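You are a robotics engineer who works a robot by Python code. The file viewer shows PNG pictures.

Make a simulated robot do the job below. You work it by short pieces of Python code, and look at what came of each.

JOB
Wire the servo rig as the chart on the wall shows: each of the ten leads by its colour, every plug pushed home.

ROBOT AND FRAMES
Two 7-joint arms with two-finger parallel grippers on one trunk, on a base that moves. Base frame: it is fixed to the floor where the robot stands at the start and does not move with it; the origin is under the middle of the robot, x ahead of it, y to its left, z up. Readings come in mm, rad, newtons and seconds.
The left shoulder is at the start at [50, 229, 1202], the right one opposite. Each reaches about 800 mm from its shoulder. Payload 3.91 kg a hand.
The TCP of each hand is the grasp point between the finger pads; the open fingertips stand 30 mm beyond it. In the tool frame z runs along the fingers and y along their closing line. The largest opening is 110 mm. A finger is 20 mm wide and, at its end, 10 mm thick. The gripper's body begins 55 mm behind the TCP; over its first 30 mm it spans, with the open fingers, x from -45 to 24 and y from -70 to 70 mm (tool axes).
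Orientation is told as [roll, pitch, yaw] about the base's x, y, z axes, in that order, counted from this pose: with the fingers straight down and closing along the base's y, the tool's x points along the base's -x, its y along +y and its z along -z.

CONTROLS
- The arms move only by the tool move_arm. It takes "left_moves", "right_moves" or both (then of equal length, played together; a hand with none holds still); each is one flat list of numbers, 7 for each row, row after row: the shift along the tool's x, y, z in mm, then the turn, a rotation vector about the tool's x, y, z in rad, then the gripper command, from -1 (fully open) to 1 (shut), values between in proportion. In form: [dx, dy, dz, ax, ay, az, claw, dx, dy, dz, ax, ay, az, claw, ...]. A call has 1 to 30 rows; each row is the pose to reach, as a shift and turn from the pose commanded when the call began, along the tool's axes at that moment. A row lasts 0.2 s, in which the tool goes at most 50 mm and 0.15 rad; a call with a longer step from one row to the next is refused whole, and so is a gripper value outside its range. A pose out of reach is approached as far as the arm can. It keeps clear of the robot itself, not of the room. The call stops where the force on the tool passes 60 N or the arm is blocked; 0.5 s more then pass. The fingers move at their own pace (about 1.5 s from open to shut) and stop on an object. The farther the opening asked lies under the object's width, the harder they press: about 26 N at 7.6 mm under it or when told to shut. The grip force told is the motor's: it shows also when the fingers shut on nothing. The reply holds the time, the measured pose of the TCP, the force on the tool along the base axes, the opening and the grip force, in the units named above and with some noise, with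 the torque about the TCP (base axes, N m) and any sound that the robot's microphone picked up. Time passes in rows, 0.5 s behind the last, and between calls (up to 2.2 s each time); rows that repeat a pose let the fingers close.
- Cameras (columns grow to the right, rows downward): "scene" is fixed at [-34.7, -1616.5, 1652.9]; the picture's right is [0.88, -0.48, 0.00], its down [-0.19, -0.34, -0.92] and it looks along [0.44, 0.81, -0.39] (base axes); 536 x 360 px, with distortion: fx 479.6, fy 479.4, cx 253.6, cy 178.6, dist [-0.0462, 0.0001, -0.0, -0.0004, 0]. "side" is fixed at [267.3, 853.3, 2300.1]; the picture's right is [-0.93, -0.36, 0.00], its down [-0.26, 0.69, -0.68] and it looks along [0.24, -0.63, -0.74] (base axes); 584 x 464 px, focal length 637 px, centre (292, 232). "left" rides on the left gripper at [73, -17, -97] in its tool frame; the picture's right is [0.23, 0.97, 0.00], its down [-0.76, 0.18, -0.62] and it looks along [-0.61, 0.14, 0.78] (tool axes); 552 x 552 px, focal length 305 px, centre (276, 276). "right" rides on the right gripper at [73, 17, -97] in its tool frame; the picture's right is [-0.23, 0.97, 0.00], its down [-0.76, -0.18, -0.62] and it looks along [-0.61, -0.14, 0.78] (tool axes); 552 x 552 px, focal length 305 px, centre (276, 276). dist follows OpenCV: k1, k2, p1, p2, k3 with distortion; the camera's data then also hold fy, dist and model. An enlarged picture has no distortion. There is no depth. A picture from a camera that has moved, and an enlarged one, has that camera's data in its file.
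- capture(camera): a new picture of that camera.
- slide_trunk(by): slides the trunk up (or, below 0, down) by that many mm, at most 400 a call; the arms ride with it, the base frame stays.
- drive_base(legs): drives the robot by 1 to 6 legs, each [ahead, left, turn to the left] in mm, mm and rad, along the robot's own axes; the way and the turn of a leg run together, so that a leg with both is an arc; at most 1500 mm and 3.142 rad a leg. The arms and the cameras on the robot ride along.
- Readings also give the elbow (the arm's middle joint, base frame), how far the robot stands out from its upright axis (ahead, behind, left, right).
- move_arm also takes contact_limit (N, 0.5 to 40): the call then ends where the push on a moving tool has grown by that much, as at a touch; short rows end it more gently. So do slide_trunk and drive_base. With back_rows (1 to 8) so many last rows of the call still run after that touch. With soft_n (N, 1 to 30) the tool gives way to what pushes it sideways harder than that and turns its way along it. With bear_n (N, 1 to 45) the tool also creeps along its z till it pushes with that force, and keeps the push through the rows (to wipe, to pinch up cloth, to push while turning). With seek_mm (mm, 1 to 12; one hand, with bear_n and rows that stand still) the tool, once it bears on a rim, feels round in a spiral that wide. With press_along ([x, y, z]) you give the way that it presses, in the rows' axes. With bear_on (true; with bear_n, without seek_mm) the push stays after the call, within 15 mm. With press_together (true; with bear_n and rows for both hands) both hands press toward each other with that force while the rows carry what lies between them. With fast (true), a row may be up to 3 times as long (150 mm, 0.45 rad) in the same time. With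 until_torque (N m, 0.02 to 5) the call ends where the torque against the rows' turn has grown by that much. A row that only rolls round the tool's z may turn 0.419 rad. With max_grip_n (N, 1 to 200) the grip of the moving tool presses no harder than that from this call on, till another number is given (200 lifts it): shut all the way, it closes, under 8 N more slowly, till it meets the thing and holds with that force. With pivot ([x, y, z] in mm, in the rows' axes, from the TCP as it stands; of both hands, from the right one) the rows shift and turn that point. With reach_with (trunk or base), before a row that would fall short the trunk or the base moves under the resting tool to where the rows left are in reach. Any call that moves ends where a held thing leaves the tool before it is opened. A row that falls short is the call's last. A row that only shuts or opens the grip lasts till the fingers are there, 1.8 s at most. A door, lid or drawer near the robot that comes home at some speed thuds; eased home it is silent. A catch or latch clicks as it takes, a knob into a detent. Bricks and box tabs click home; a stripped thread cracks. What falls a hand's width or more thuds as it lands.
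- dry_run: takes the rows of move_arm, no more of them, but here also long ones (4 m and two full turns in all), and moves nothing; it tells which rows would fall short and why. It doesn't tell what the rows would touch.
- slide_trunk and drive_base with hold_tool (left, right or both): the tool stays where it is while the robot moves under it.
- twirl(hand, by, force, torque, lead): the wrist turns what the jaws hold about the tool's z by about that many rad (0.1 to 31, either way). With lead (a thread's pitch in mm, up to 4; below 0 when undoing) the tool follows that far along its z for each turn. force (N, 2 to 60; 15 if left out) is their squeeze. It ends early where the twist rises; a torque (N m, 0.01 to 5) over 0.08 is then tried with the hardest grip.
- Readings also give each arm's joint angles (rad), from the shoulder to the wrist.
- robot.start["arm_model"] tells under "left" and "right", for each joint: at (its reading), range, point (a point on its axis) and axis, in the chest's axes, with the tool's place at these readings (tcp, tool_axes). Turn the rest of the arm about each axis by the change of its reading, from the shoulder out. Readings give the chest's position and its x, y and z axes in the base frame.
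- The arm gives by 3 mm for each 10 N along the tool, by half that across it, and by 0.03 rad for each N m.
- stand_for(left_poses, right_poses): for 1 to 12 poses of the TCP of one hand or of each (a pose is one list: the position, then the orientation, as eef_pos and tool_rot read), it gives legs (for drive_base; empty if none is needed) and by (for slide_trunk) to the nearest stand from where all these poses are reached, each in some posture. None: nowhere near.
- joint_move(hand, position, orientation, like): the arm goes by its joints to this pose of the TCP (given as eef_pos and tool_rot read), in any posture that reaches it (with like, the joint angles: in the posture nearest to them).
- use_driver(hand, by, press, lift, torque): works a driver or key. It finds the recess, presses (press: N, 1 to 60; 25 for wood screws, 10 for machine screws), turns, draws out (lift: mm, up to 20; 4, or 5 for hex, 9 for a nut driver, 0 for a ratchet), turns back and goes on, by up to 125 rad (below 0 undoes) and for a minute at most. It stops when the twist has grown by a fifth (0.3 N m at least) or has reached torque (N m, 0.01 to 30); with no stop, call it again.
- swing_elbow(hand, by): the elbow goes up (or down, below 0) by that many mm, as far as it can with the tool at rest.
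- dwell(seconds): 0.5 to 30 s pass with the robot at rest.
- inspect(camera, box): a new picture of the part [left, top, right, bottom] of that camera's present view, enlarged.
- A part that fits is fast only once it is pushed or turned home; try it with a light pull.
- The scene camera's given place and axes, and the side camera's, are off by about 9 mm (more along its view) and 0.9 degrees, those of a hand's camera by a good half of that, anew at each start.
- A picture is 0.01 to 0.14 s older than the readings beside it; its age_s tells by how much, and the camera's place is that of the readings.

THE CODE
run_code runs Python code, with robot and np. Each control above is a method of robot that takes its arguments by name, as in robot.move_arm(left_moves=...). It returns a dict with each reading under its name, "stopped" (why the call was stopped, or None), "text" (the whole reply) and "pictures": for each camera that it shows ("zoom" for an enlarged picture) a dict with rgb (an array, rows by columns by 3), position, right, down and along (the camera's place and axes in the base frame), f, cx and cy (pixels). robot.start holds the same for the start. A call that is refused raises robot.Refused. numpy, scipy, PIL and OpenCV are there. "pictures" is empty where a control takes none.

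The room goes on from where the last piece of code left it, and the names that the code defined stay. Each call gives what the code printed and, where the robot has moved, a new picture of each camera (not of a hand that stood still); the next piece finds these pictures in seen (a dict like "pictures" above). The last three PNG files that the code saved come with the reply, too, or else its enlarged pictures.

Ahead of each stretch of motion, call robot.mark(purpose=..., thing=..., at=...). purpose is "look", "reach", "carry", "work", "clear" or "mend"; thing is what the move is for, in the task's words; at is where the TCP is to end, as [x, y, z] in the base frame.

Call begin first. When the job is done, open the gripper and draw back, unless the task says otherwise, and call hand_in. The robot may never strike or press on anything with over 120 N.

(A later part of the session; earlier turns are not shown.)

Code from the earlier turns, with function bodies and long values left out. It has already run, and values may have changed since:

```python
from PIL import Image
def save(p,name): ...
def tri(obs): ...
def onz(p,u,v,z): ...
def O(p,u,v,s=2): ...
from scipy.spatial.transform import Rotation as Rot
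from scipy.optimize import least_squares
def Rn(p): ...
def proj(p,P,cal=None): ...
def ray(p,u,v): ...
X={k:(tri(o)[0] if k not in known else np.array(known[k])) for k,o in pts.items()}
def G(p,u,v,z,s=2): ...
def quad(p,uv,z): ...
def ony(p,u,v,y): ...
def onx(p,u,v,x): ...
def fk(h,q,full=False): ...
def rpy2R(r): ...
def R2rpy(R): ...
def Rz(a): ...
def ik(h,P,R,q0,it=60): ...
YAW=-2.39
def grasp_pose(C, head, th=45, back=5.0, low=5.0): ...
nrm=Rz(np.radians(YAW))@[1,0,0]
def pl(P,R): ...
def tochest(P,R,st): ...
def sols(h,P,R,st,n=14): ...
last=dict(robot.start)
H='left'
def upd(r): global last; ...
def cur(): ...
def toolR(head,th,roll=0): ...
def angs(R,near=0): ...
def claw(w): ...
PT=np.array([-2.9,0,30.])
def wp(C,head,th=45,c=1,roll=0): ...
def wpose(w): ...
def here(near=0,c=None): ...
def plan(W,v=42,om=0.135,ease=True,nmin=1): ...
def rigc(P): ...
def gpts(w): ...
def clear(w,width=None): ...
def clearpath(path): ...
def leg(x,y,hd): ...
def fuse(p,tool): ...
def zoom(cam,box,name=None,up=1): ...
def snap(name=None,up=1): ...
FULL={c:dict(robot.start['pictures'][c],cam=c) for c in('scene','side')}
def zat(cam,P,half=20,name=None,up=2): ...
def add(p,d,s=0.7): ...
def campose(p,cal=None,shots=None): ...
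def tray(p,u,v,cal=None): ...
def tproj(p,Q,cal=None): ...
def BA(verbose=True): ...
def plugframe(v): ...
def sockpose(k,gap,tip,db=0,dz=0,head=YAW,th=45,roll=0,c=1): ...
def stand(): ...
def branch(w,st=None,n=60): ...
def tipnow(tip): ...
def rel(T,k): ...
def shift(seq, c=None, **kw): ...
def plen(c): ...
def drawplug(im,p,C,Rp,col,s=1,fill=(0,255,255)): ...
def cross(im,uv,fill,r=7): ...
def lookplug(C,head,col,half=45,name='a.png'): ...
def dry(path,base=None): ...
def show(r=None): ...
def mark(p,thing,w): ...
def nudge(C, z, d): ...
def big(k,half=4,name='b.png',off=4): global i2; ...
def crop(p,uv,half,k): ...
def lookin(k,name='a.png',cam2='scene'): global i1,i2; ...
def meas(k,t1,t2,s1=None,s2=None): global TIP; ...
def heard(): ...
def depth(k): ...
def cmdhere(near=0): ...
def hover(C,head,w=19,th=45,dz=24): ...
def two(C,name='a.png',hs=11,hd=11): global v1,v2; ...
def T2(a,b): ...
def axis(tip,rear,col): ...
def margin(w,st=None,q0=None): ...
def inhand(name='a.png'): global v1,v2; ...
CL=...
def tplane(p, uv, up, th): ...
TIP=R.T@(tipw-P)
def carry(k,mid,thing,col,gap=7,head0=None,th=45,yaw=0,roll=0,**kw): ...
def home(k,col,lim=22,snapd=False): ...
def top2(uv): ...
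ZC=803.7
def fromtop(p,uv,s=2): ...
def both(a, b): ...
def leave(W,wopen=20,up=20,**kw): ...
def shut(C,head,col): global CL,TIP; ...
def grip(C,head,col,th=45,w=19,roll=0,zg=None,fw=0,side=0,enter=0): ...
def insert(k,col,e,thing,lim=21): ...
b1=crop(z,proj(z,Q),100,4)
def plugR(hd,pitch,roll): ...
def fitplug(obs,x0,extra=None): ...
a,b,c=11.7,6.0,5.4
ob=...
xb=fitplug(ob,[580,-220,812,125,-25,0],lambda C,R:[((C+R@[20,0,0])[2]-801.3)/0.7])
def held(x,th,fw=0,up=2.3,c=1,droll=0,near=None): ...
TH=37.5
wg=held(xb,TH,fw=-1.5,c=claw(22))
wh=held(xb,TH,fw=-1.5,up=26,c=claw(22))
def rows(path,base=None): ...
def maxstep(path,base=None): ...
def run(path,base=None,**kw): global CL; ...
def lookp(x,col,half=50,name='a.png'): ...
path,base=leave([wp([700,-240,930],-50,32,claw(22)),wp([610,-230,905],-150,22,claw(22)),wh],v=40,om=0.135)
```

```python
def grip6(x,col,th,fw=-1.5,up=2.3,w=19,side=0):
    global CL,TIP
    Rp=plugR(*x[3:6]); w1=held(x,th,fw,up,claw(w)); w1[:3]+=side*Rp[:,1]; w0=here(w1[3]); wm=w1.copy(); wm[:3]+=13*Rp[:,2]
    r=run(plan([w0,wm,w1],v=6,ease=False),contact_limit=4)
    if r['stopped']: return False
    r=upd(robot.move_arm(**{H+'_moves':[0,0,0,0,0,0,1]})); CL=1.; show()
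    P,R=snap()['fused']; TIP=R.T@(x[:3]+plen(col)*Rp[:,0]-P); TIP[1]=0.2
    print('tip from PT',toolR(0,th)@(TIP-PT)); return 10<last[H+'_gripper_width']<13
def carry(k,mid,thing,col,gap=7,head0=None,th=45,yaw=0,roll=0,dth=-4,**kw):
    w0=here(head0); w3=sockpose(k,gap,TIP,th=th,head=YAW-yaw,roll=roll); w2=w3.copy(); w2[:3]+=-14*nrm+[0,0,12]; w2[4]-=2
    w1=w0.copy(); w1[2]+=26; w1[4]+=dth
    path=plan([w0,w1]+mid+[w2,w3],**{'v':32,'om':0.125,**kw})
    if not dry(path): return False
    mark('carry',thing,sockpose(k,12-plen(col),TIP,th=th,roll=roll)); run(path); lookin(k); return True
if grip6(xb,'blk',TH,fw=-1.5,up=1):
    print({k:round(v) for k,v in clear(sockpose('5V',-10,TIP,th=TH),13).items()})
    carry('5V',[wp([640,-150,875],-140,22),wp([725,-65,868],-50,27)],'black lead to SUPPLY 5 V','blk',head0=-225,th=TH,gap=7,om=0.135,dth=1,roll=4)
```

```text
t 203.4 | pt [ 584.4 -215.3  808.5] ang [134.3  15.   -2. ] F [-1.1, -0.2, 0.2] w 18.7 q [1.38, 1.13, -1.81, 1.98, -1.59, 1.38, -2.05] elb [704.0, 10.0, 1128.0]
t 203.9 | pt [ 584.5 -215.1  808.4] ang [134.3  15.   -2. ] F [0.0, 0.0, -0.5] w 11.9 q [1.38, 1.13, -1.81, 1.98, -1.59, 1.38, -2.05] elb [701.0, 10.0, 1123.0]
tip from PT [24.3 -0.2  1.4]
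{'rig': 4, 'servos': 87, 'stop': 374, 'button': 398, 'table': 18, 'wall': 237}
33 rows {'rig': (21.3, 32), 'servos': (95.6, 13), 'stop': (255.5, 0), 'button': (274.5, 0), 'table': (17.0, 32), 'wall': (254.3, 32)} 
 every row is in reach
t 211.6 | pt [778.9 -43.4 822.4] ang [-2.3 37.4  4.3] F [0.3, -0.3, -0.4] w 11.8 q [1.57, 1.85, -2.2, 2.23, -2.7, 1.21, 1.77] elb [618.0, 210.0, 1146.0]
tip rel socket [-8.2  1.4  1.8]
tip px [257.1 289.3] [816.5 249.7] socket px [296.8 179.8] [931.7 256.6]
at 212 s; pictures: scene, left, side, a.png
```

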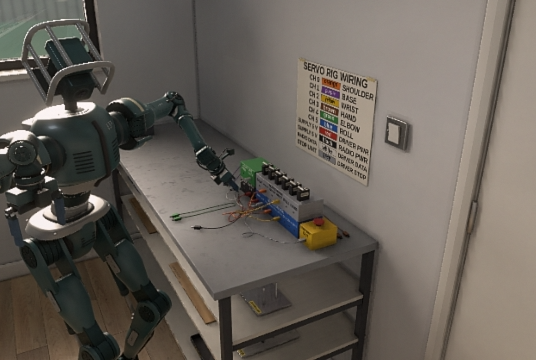

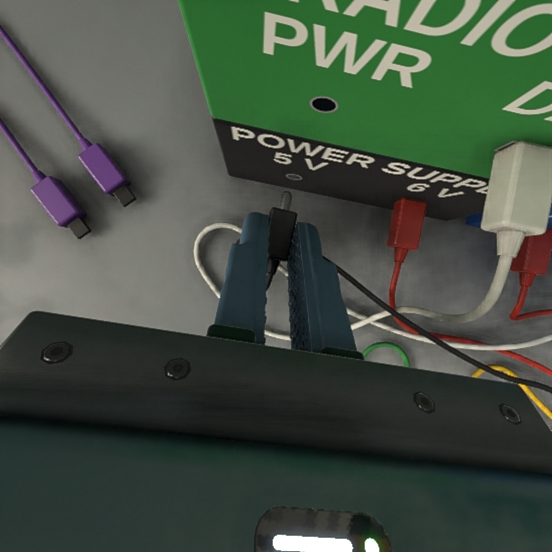

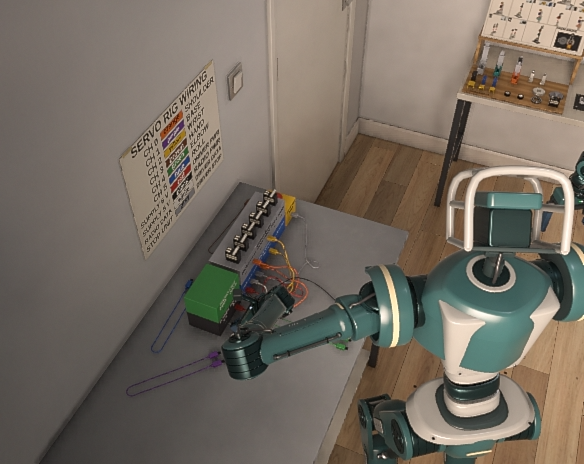

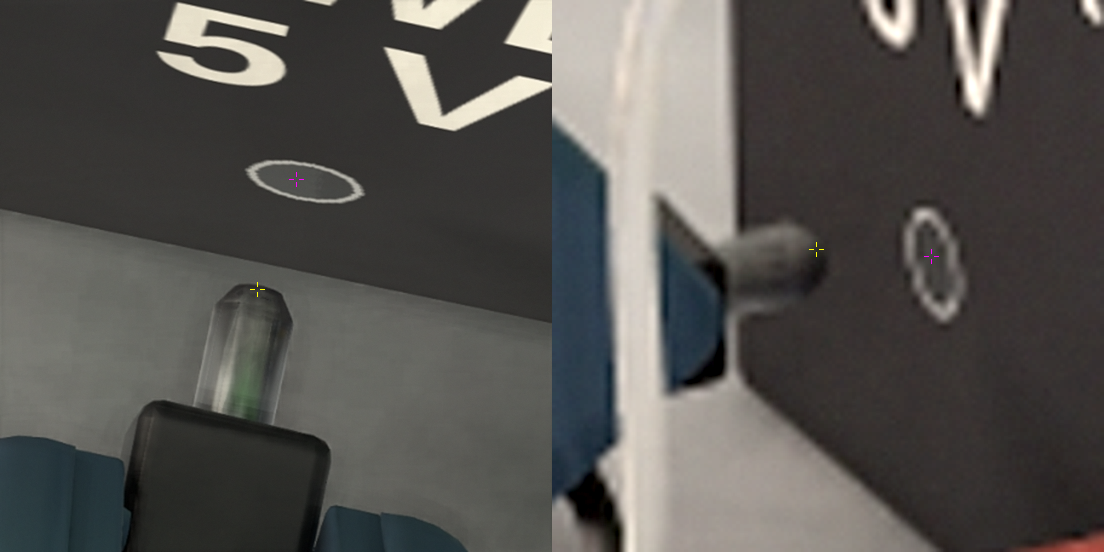

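```python
def insert(k,col,e,thing,lim=21):
    L=plen(col)-12; mark('work',thing,sockpose(k,-L,TIP))
    if -e[0]>4.5:
        a=-e[0]-2.8; shift([(a*0.5,-e[1],-e[2]),(a,-e[1],-e[2])]); d=depth(k); print('at mouth',d)
        e=np.array([d[0],*[x*0.8 if abs(x)>0.9 else 0 for x in d[1:]]])
    g=-e[0]; seq=([(0.4,-e[1],-e[2])] if np.hypot(e[1],e[2])>0.5 else [])+[(d,-e[1],-e[2]) for d in np.arange(1.5,g+L+4,2)]
    shift(seq,contact_limit=8); snapd=bool(heard()); d=depth(k); print('depth',d)
    if d[0]<2.5: print('NOT IN'); return False
    return home(k,col,13 if snapd else lim,snapd)
e=meas('5V',(257,286),(821,257),(305,181),(934,264))
ok=insert('5V','blk',e,'black plug into SUPPLY 5 V'); print(ok)
z=zat(H,X['5V']-10*nrm,45,'a.png',1); zs=zoom('scene',[165,175,295,255],'b.png',2)
```

```text
offset [-7.9  1.9  1.4] [0.0, 0.0] [0.1, 0.1] socket dev [ 0.  -0.5 -0.3] tip from PT [24.3  0.3  4.3] was [23.9 -0.2  4.6]
t 212.2 | pt [783.  -44.6 821.1] ang [-2.4 37.5  4.2] F [-0.7, -0.7, -0.8] w 11.8 q [1.52, 1.83, -2.15, 2.22, -2.69, 1.19, 1.78] elb [624.0, 204.0, 1148.0]
at mouth [-3.5 -1.1  0.2]
t 214.5 | pt [793.1 -45.5 821.4] ang [-2.4 37.5  4.1] F [3.6, -0.4, 1.7] w 11.8 q [1.52, 1.82, -2.14, 2.18, -2.67, 1.16, 1.76] elb [622.0, 205.0, 1149.0]
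  > heard: snap
  > stopped in row 9 (left hand): the force on the tool changed by as much as was asked; the commanded pose now li
depth [ 8.1 -0.9 -0.3]
t 216.6 | pt [795.3 -44.6 820.3] ang [-2.4 37.   3.8] F [-3.3, 0.0, 2.3] w 11.8 q [1.51, 1.83, -2.12, 2.17, -2.65, 1.15, 1.75] elb [623.0, 205.0, 1148.0]
  > stopped in row 7 (left hand): the force on the tool changed by as much as was asked; the commanded pose now li
depth [ 9.7  0.  -0.6] snap True
t 217.1 | pt [795.1 -44.4 820. ] ang [-2.5 37.7  3.9] F [5.8, -2.5, -0.6] w 11.8 q [1.51, 1.83, -2.13, 2.18, -2.68, 1.16, 1.77] elb [625.0, 206.0, 1148.0]
pull 5.3 N [ 9.1 -0.4 -0.4]
True
at 217 s; pictures: scene, left, side, a.png, b.png
```

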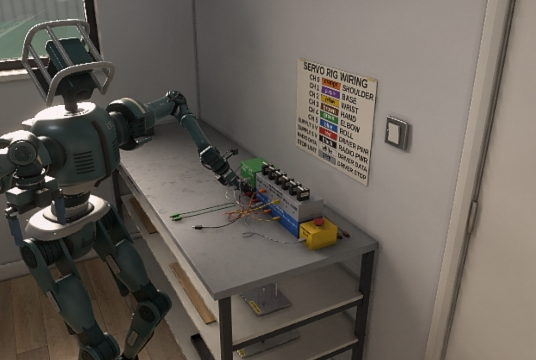

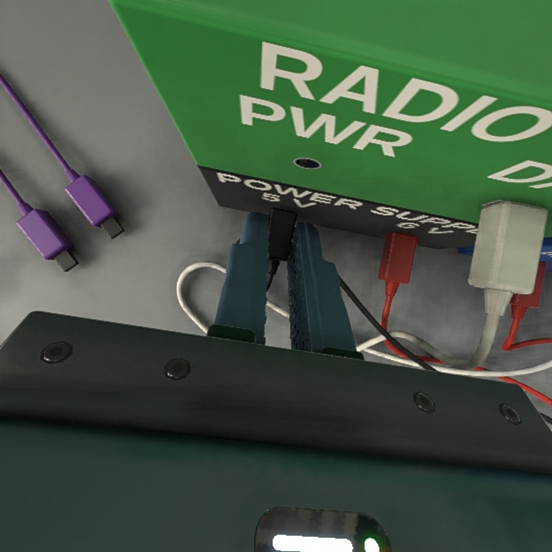

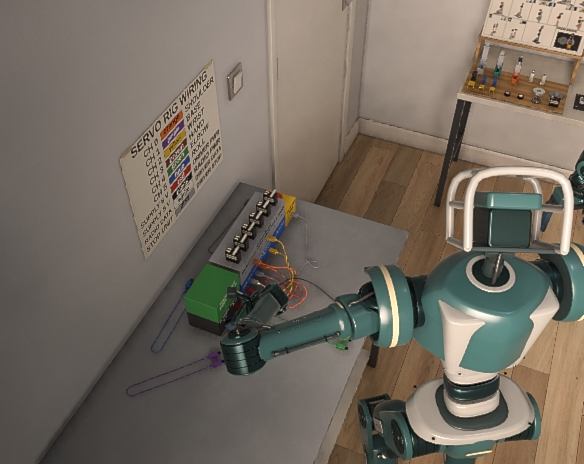

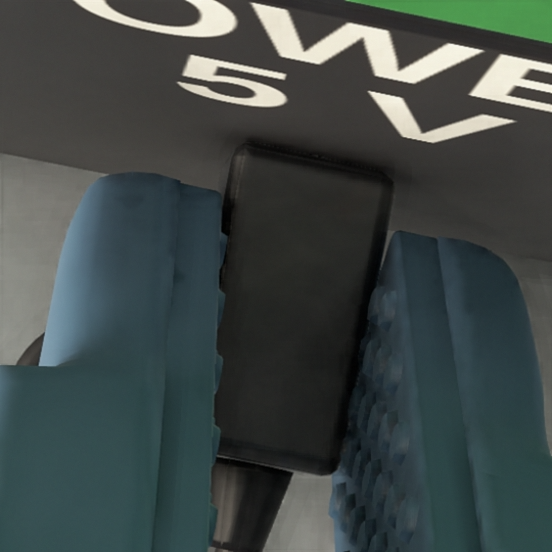

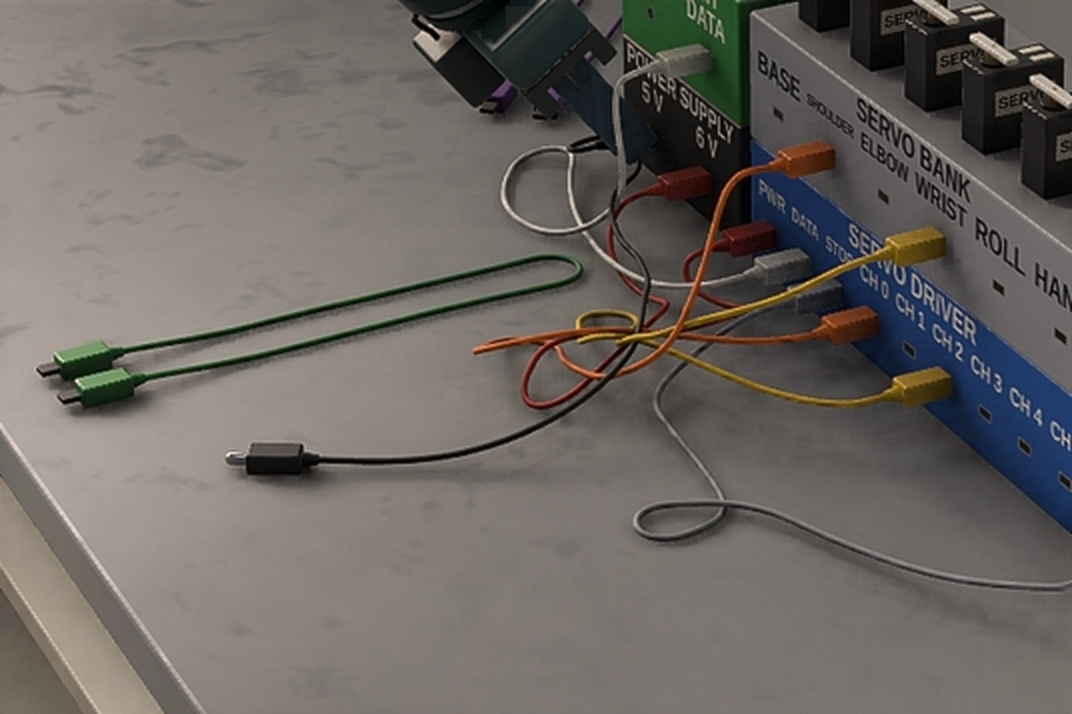

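```python
Q=G(zs,274,458,ZC); z=zat('scene',Q,9); b1=crop(z,proj(z,Q),110,3); Image.fromarray(b1['rgb']).save('a.png'); print(Q)
```

```text
[ 528.5 -221.9  803.7]
at 217 s; pictures: a.png
```

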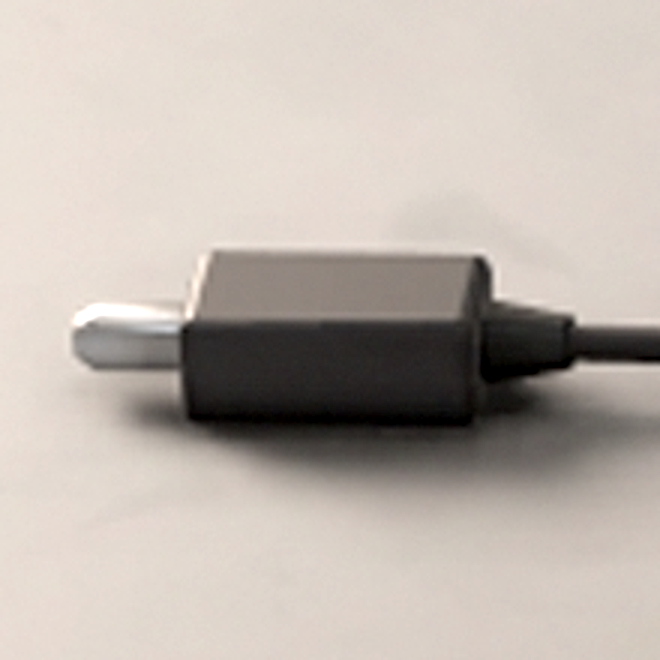

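```python
a,b,c=11.7,6.0,5.4
ob=[(b1,(a,b,c),(183,320)),(b1,(a,b,-c),(188,420)),(b1,(-a,b,c),(470,322)),(b1,(-a,b,-c),(473,424)),(b1,(a,-b,c),(205,250)),(b1,(-a,-b,c),(487,255)),(b1,(22,0,0),(72,335)),(b1,(-18.5,0,0),(572,343))]
def rests(C,R): return [(min((C+R@[i*a,j*b,k*c])[2] for i in(1,-1) for j in(1,-1) for k in(1,-1))-(ZC-c))/0.3]
xb=fitplug(ob,[528,-222,804,-205,0,0],rests)
TH=40
wg=held(xb,TH,fw=-1.2,c=claw(21)); wh=held(xb,TH,fw=-1.2,up=27,c=claw(21)); print(wg,clear(wg))
path,base=leave([wp([725,-60,893],-35,28,claw(21)),wp([600,-190,900],-140,30,claw(21)),wh],v=40,om=0.137,up=24)
if dry(path,base):
    mark('reach','black lead, second plug',wg); run(path,base); z,s=lookp(xb,'blk')
```

```text
fit [ 528.3 -224.2  804.  -212.2   -0.2    2.3] rms mm 0.47
[ 529.4 -224.7  806.3 -212.2   39.8    2.3    0.6] {'rig': np.float64(93.22959357875487), 'servos': np.float64(103.02098869466639), 'stop': np.float64(188.2942357336393), 'button': np.float64(211.10004913826845), 'table': np.float64(2.386666194212353), 'wall': np.float64(319.02097710938426)}
32 rows {'rig': (5.4, 1), 'servos': (83.8, 0), 'stop': (200.4, 31), 'button': (220.2, 31), 'table': (15.8, 1), 'wall': (238.4, 1)} 
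 every row is in reach
t 224.7 | pt [ 529.9 -223.2  833.6] ang [147.6  39.7   2.6] F [0.1, 0.1, 0.5] w 20.2 q [1.3, 1.06, -1.71, 1.77, -1.12, 1.48, -2.06] elb [699.0, -13.0, 1106.0]
at 225 s; pictures: scene, left, side, a.png
```

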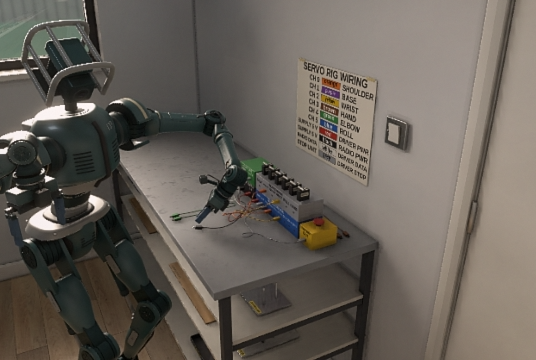

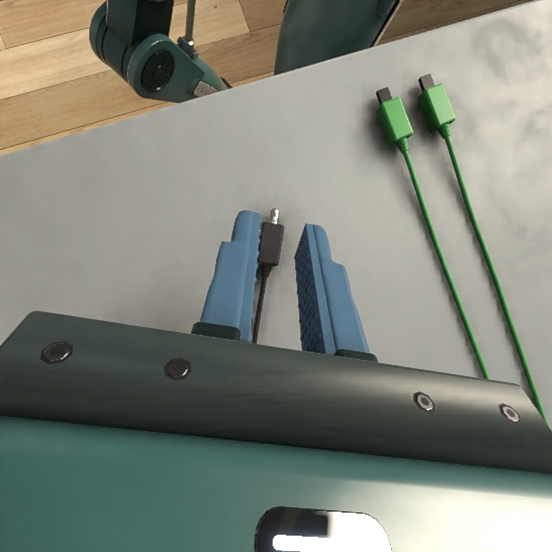

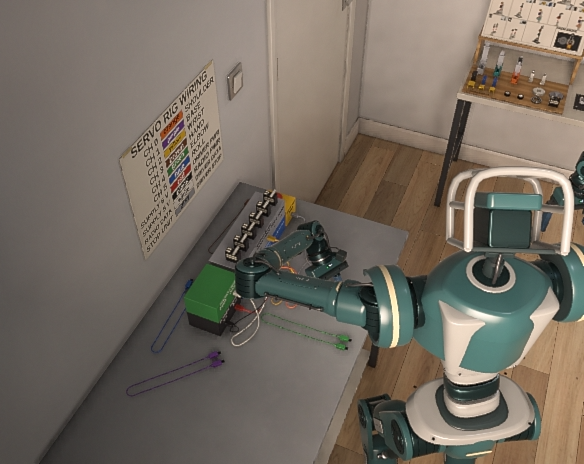

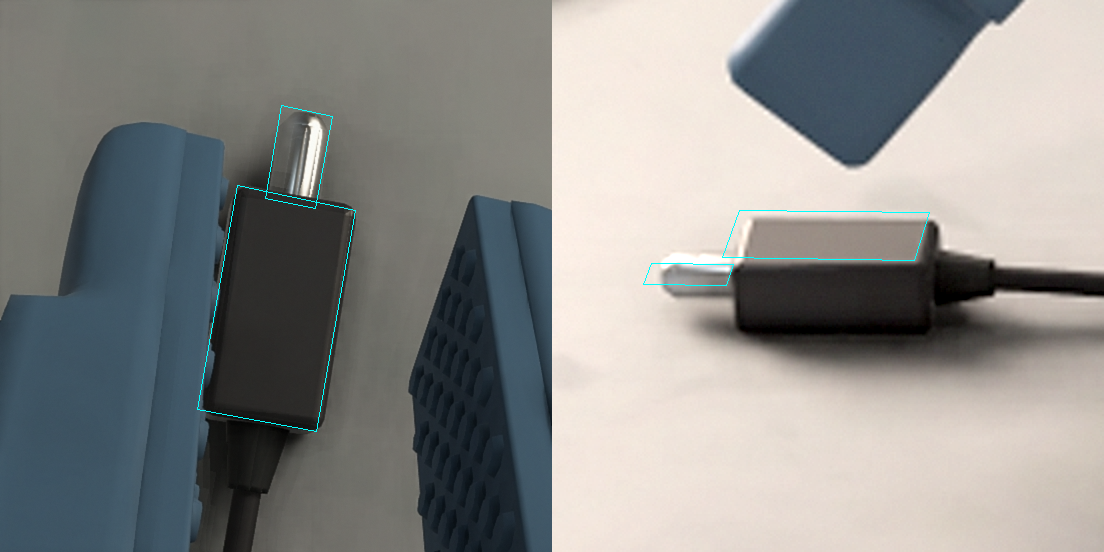

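```python
C=xb[:3].copy(); C[2]=ZC; hd=-211.7
if grip(C,hd,'blk',th=TH,w=None,fw=-1.6,zg=806.2):
    carry('RPWR',[wp([620,-205,868],-150,30),wp([725,-105,905],-55,29)],'black lead to RADIO PWR','blk',head0=hd,th=TH,gap=7,om=0.135,roll=0)
```

```text
t 226.1 | pt [ 529.7 -225.9  806.3] ang [148.4  39.9   0.1] F [-0.7, -0.1, 0.3] w 20.2 q [1.26, 1.0, -1.73, 1.71, -1.15, 1.45, -2.05] elb [695.0, -27.0, 1095.0]
t 226.9 | pt [ 529.7 -226.   806.3] ang [148.4  39.8   0.1] F [-0.8, 0.4, -0.3] w 11.8 q [1.26, 1.0, -1.73, 1.71, -1.15, 1.45, -2.05] elb [695.0, -27.0, 1095.0]
tip from PT [23.9 -0.2  0.2]
31 rows {'rig': (21.2, 30), 'servos': (74.0, 8), 'stop': (198.3, 0), 'button': (219.3, 0), 'table': (15.4, 0), 'wall': (254.2, 30)} 
 every row is in reach
t 234.1 | pt [778.9 -45.3 889.1] ang [-2.6 40.2  0.1] F [0.2, -0.5, 0.3] w 11.9 q [1.43, 1.98, -1.88, 2.36, -2.6, 1.22, 1.69] elb [589.0, 238.0, 1167.0]
tip rel socket [-7.7 -0.8  0.5]
tip px [287.9 291.6] [837.1 275.3] socket px [295.2 181.3] [933.8 256.9]
at 234 s; pictures: scene, left, side, a.png
```

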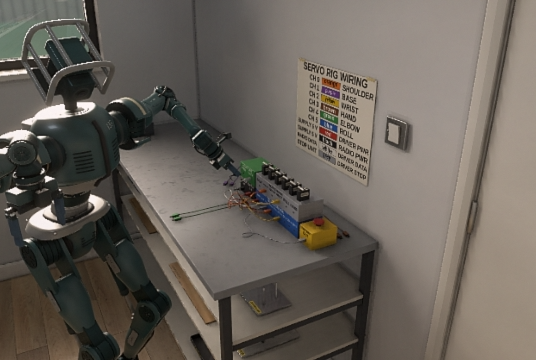

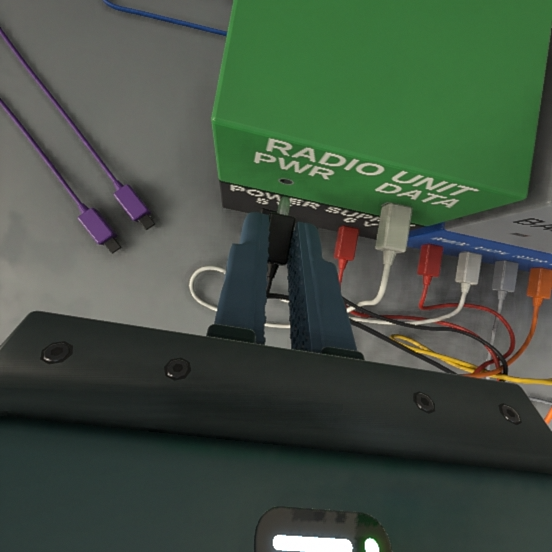

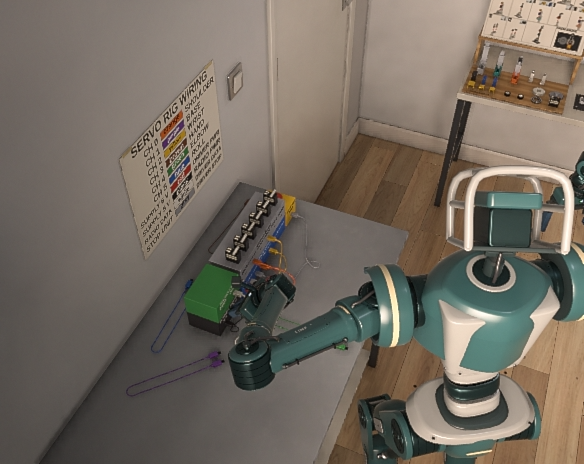

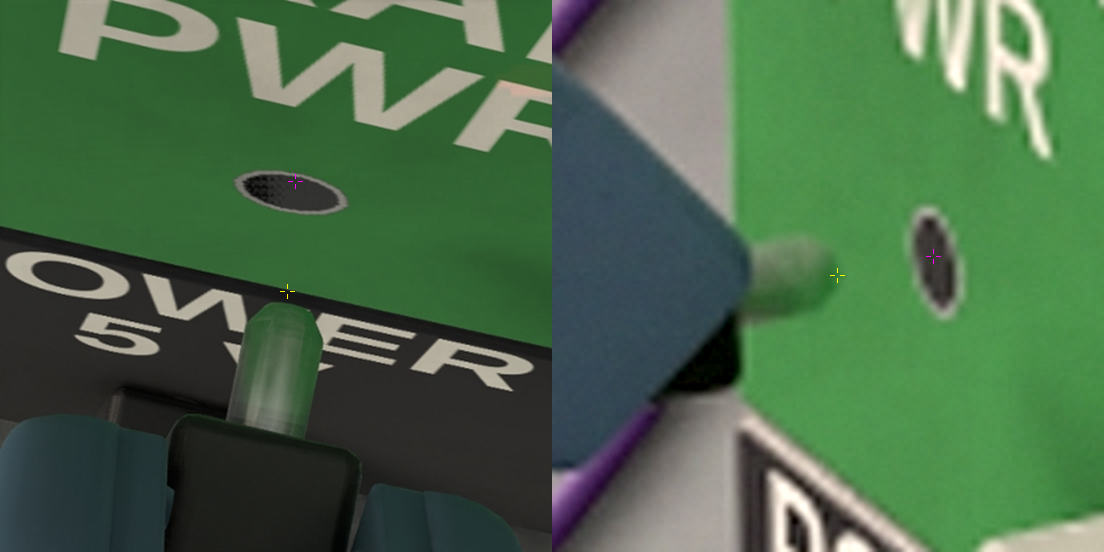

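```python
e=meas('RPWR',(289,306),(831,270),(291,192),(936,263))
ok=insert('RPWR','blk',e,'black plug into RADIO PWR'); print(ok)
z=zat(H,X['RPWR']-10*nrm,45,'a.png',1); zs=zoom('scene',[165,170,295,250],'b.png',2)
pp=zoom('left',[20,100,220,300],'c.png',1)
```

```text
offset [-8.4 -1.   1.6] [0.3, 0.3] [0.4, 0.4] socket dev [-0.2 -0.  -0.6] tip from PT [23.2 -0.4  1.3] was [23.9 -0.2  0.2]
t 234.7 | pt [784.6 -44.1 886.8] ang [-2.6 40.2  0.1] F [-0.5, -0.4, 0.1] w 11.9 q [1.43, 1.98, -1.88, 2.34, -2.6, 1.2, 1.68] elb [593.0, 237.0, 1168.0]
at mouth [-2.6  0.5 -1.1]
t 237.1 | pt [796.4 -44.6 889.2] ang [-2.5 39.8  0.3] F [3.4, 0.0, 0.0] w 11.9 q [1.43, 1.97, -1.86, 2.3, -2.57, 1.18, 1.65] elb [592.0, 234.0, 1166.0]
  > stopped in row 9 (left hand): the force on the tool changed by as much as was asked; the commanded pose now li
depth [ 8.5 -0.8  0.4]
t 239.4 | pt [798.3 -45.9 888.8] ang [-2.5 39.2  0.3] F [-3.2, 0.2, 2.1] w 11.8 q [1.42, 1.96, -1.84, 2.29, -2.54, 1.17, 1.64] elb [598.0, 229.0, 1169.0]
  > heard: snap
  > stopped in row 9 (left hand): the force on the tool changed by as much as was asked; the commanded pose now li
depth [10.6 -1.   0.2] snap True
t 240.1 | pt [798.3 -45.8 888.7] ang [-2.6 39.7 -0. ] F [3.5, -2.6, -2.7] w 11.8 q [1.42, 1.97, -1.85, 2.3, -2.56, 1.17, 1.65] elb [593.0, 231.0, 1166.0]
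pull 3.0 N [10.6 -1.3  0.4]
True
at 240 s; pictures: scene, left, side, a.png, b.png, c.png
```

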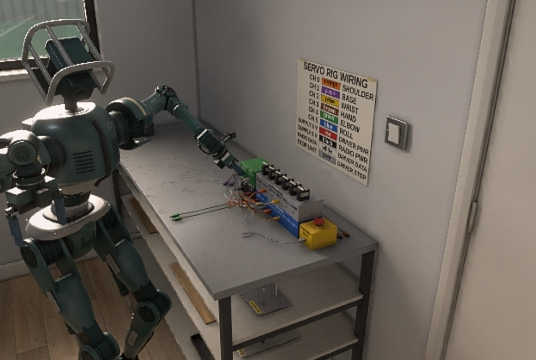

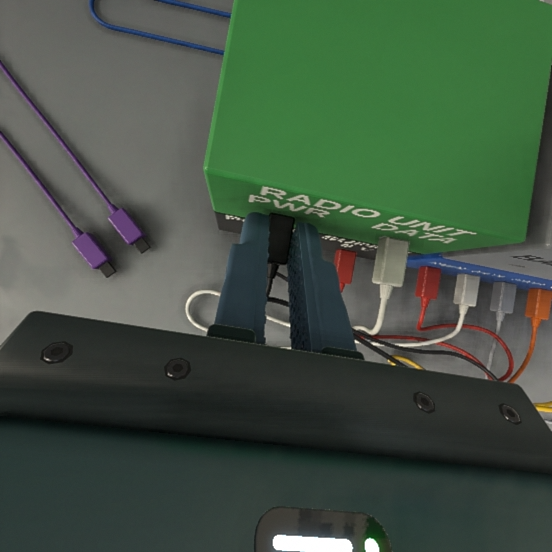

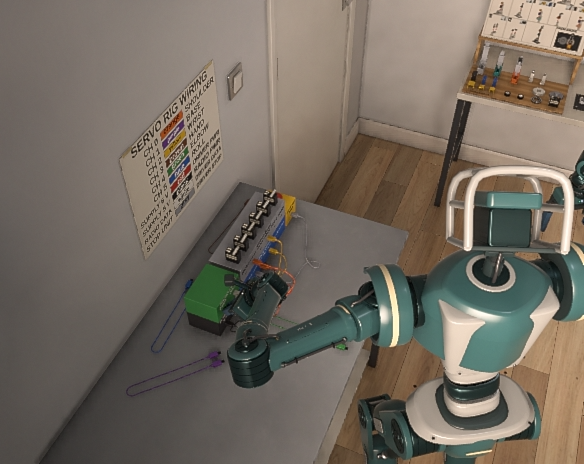

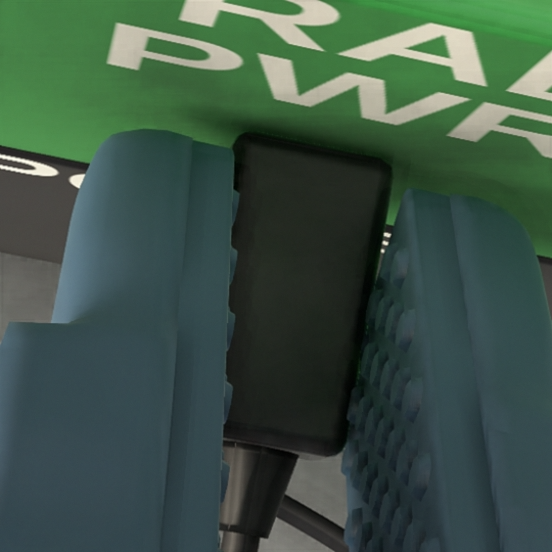

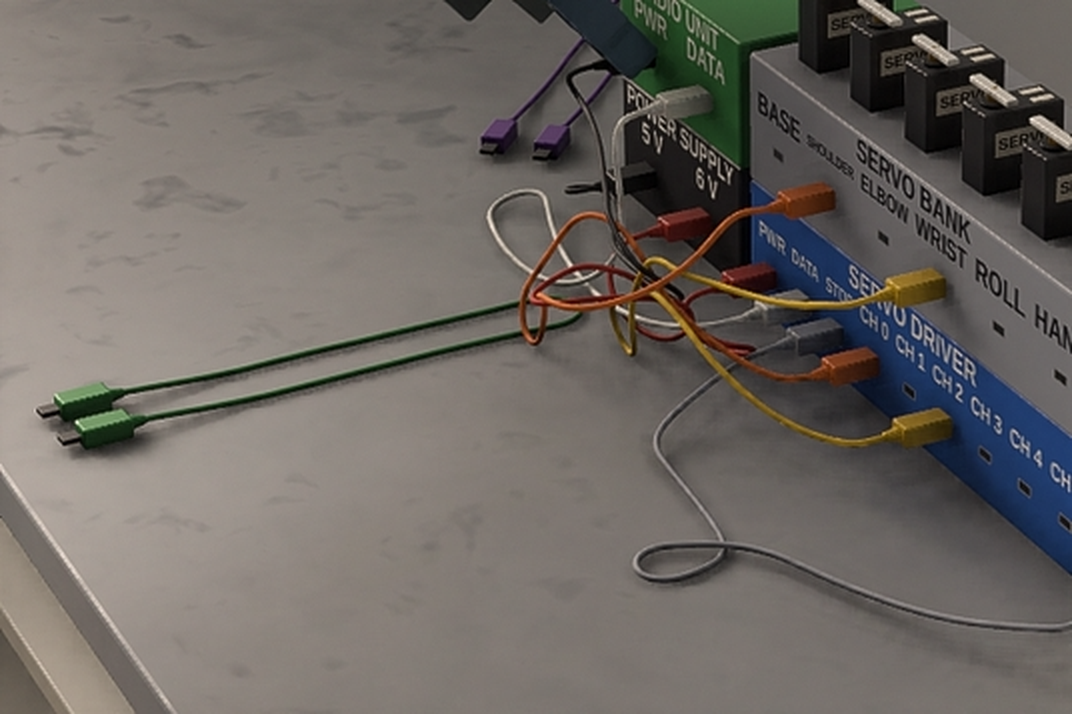

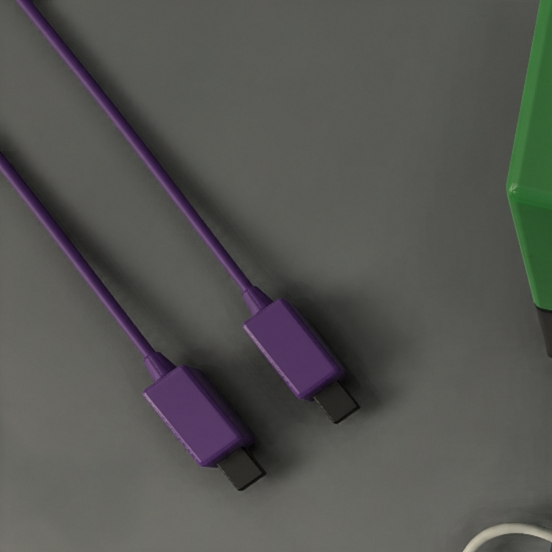

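```python
C,hd=fromtop(pp,[(280,298),(336,373),(298,398),(243,323)],1); C2,hd2=fromtop(pp,[(182,365),(243,437),(203,465),(143,392)],1)
hd=-134.5; TH=44
path,base=leave([wp([745,0,915],-45,30,claw(19)),wp([775,50,875],-110,36,claw(19)),hover(C,hd,19,TH,25)],v=36,om=0.135,up=22)
if dry(path,base):
    mark('reach','purple lead, first plug',hover(C,hd,dz=0)); run(path,base); z=lookplug(C,hd,'pur')
    k1=zoom('scene',[220,185,280,230],'b.png',2); k2=zoom('side',[235,235,325,325],'c.png',2)
```

```text
centre [803.2  51.6 803.7] heading -136.9 sides [23.1, 11.2, 22.8, 10.9]
centre [783.1  71.7 803.7] heading -134.3 sides [22.8, 11.7, 22.7, 11.3]
22 rows {'rig': (2.4, 1), 'servos': (86.9, 0), 'stop': (384.2, 0), 'button': (404.9, 0), 'table': (28.2, 21), 'wall': (79.5, 21)} 
 every row is in reach
t 245.0 | pt [799.8  53.4 830. ] ang [-134.1   43.9    0.3] F [0.5, -0.3, 0.4] w 19.9 q [1.74, 1.73, -2.4, 0.93, -0.57, 1.56, -2.37] elb [641.0, 180.0, 1133.0]
at 245 s; pictures: scene, left, side, a.png, b.png, c.png
```

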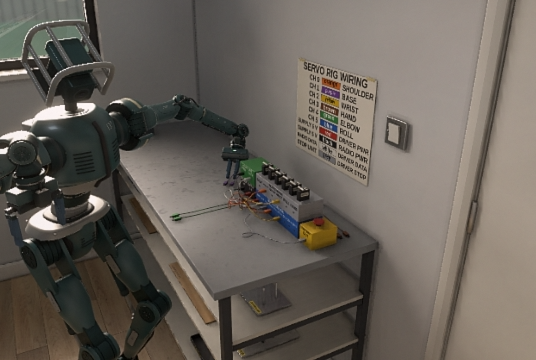

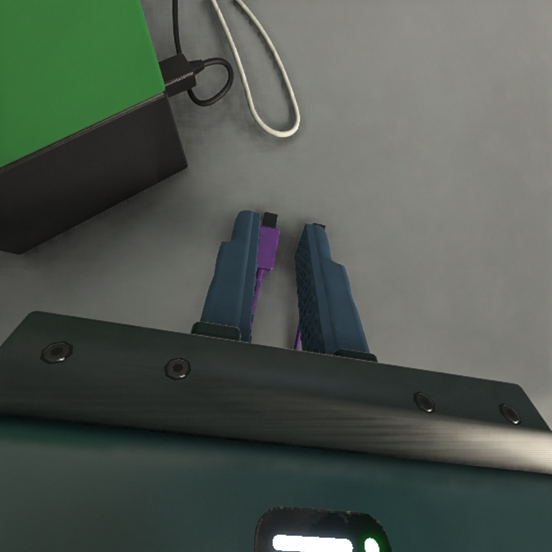

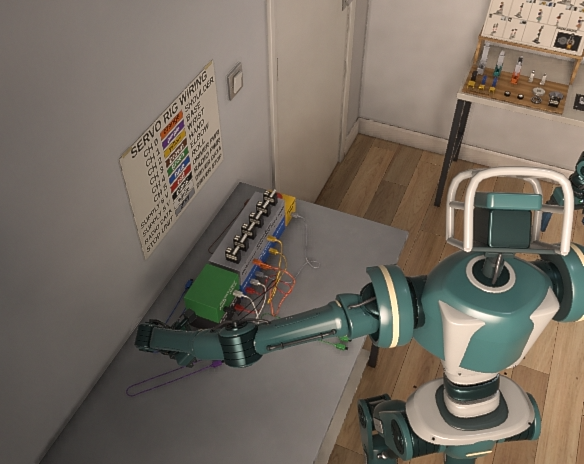

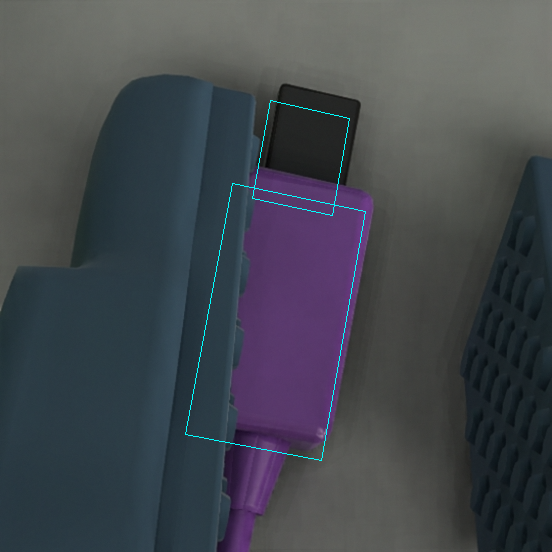

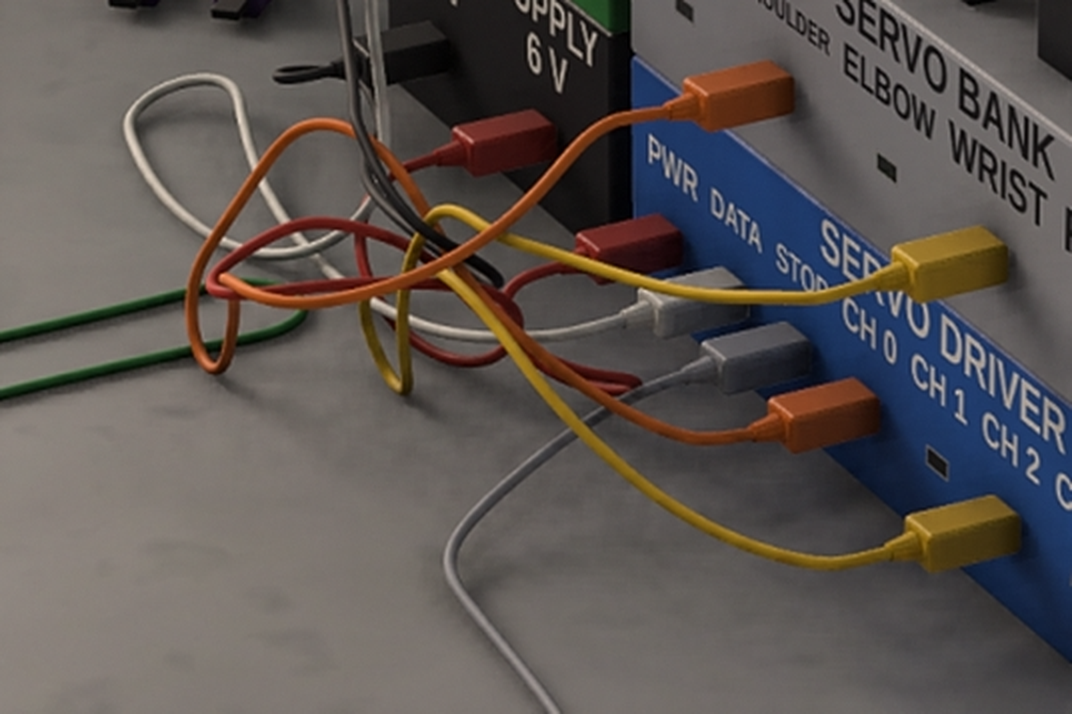

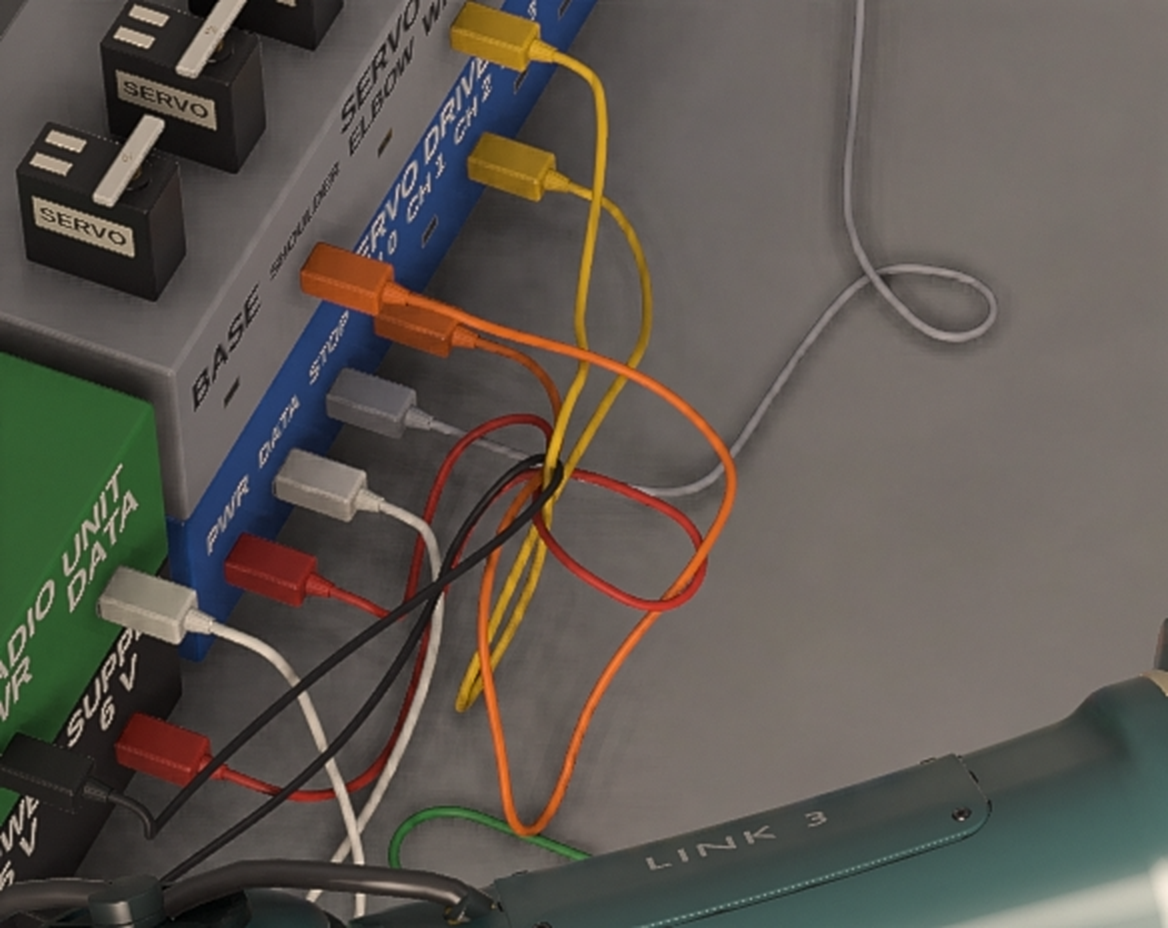

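```python
def curve3(p,A,q,B):
    A=np.array(A,float); t=np.linspace(0,len(A)-1,200); Ad=np.stack([np.interp(t,range(len(A)),A[:,i]) for i in(0,1)],1); out=[]
    for b in B:
        r=[tri([O(p,*a),O(q,*b)]) for a in Ad]; P,e=min(r,key=lambda x:x[1][0]); out.append(P); print(P,rigc(P),e)
    return out
print('WRIST strand'); curve3(k1,[(890,278),(820,298),(720,298),(620,275),(520,243),(445,210)],k2,[(597,90),(598,190),(582,290),(580,370),(555,450)])
print('CH2 strand'); curve3(k1,[(890,552),(830,565),(740,543),(650,490),(560,410),(500,330),(450,278)],k2,[(615,210),(646,290),(635,360),(575,460)])
C=nudge(C,z,[9,-18]); hd=-135
if grip(C,hd,'pur',th=TH,w=None,fw=-0.7):
    carry('BASE',[wp([755,20,895],-100,36),wp([715,-100,930],-40,32)],'purple lead to BASE','pur',head0=hd,th=TH,gap=8,om=0.13)
```

```text
WRIST strand
[ 752.7 -323.4  884.8] [-46.4 -52.7 884.8] [0.0, 0.0]
[ 741.  -294.4  876.8] [-59.3 -24.1 876.8] [0.0, 0.0]
[ 733.4 -262.4  871.1] [-68.2   7.5 871.1] [0.1, 0.1]
[ 723.1 -235.1  870.8] [-79.7  34.4 870.8] [0.0, 0.0]
[ 721.8 -210.3  865.7] [-82.   59.1 865.7] [1.2, 1.2]
CH2 strand
[ 751.4 -332.5  822.6] [-47.3 -61.8 822.6] [0.0, 0.0]
[ 729.  -300.5  830.7] [-71.  -30.7 830.7] [0.0, 0.0]
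[ 716.3 -259.8  850.1] [-85.4   9.4 850.1] [0.0, 0.0]
[ 719.1 -218.8  852.1] [-84.4  50.4 852.1] [0.8, 0.8]
t 246.4 | pt [803.5  50.2 807.6] ang [-135.2   43.4    0. ] F [-0.1, -0.2, 0.5] w 19.9 q [1.63, 1.59, -2.58, 0.84, -0.3, 1.5, -2.52] elb [664.0, 150.0, 1143.0]
t 247.4 | pt [803.4  50.1 807.1] ang [-135.2   43.4    0. ] F [-0.4, -0.7, 0.0] w 12.0 q [1.62, 1.59, -2.58, 0.84, -0.29, 1.5, -2.52] elb [664.0, 148.0, 1142.0]
tip from PT [23.  -0.2 -3.3]
22 rows {'rig': (21.9, 21), 'servos': (38.9, 21), 'stop': (264.8, 21), 'button': (285.4, 21), 'table': (15.8, 0), 'wall': (83.0, 0)} 
 every row is in reach
t 252.3 | pt [ 773.5 -178.1  892.7] ang [-2.3 43.8 -0.2] F [0.2, 0.0, 0.0] w 12.0 q [0.94, 1.47, -1.31, 2.22, -2.59, 1.54, 1.9] elb [679.0, 114.0, 1132.0]
tip rel socket [-8.5  0.9  0.4]
tip px [261.7 293.7] [817.7 267.4] socket px [292.7 183.9] [940.7 253.2]
at 253 s; pictures: scene, left, side, a.png
```

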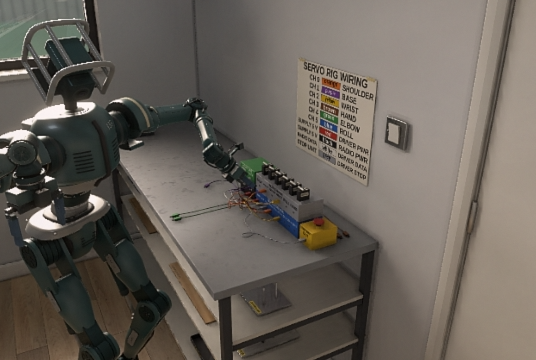

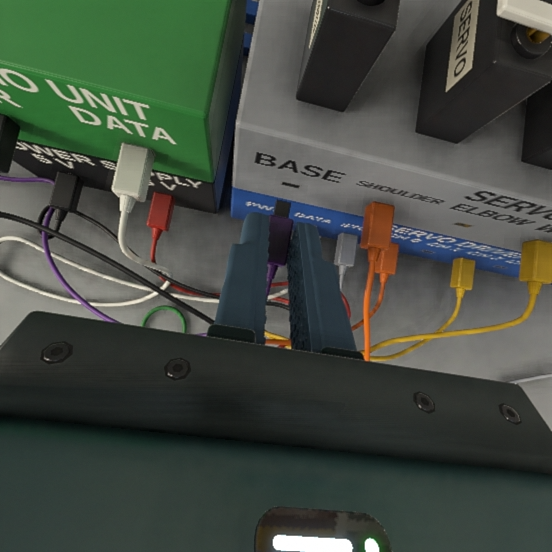

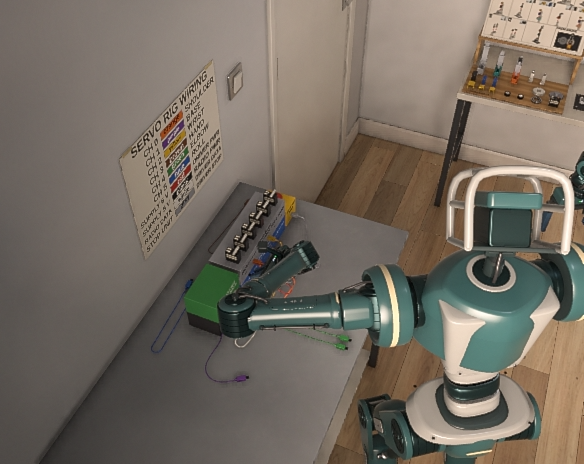

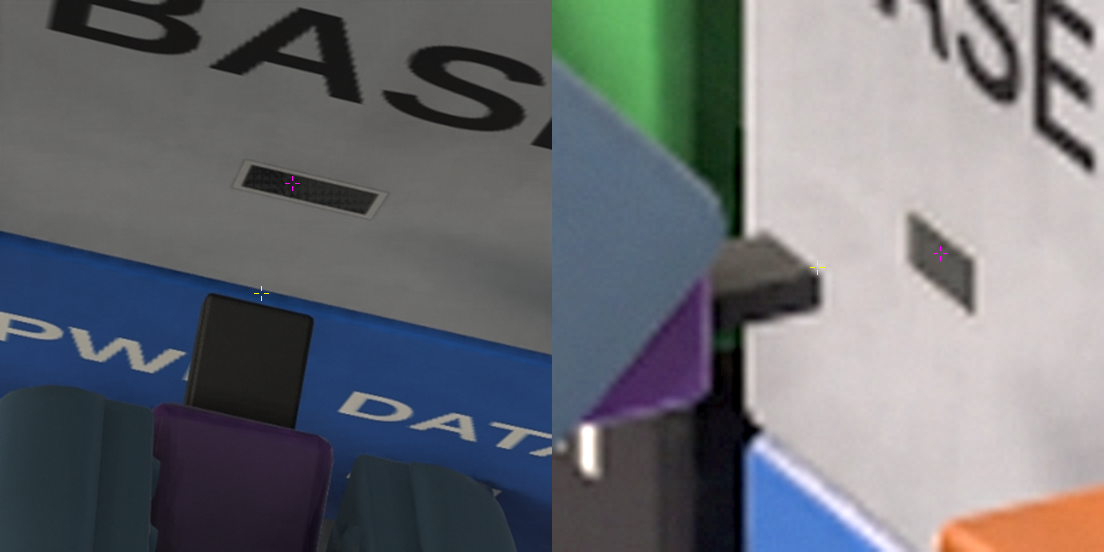

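```python
e=meas('BASE',(259,310),(793.5,269),(310,190),(941,263))
ok=insert('BASE','pur',e,'purple plug into BASE'); print(ok)
z=zat(H,X['BASE']-10*nrm,45,'a.png',1); Q=onz(FULL['side'],241,379,ZC); print(Q); two(Q,'b.png',14,14); zs=zoom('scene',[195,170,275,225],'c.png',2)
```

```text
offset [-9.6  2.2  0.7] [0.2, 0.2] [0.2, 0.2] socket dev [-0.4 -1.2 -0. ] tip from PT [21.9  1.1 -3.1] was [23.  -0.2 -3.3]
t 253.3 | pt [ 781.2 -180.1  892. ] ang [-2.4 43.8 -0.2] F [0.6, -0.4, 0.3] w 12.0 q [0.95, 1.46, -1.3, 2.2, -2.58, 1.52, 1.88] elb [678.0, 115.0, 1129.0]
at mouth [-2.3  0.6  1.1]
t 255.3 | pt [ 787.1 -180.3  891.1] ang [-2.1 43.8  0. ] F [1.3, 2.6, 1.5] w 11.9 q [0.94, 1.46, -1.3, 2.17, -2.58, 1.52, 1.87] elb [680.0, 108.0, 1132.0]
  > stopped in row 7 (left hand): the force on the tool changed by as much as was asked; the commanded pose now li
depth [ 4.   0.6 -0.4]
t 257.9 | pt [ 792.6 -180.7  891.9] ang [-2.4 43.3  0.3] F [-4.5, 3.8, 4.5] w 11.9 q [0.94, 1.46, -1.29, 2.15, -2.56, 1.49, 1.84] elb [678.0, 114.0, 1128.0]
  > heard: snap
  > stopped in row 10 (left hand): the force on the tool changed by as much as was asked; the commanded pose now l
depth [ 9.1 -0.1  0.2] snap True
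t 258.5 | pt [ 792.2 -181.2  891.5] ang [-2.1 44.2  0. ] F [5.7, 3.7, 2.1] w 11.9 q [0.94, 1.46, -1.29, 2.16, -2.59, 1.51, 1.86] elb [681.0, 109.0, 1129.0]
pull 4.9 N [8.5 0.8 0.4]
True
[703.1  93.1 803.7]
at 259 s; pictures: scene, left, side, a.png, b.png, c.png
```

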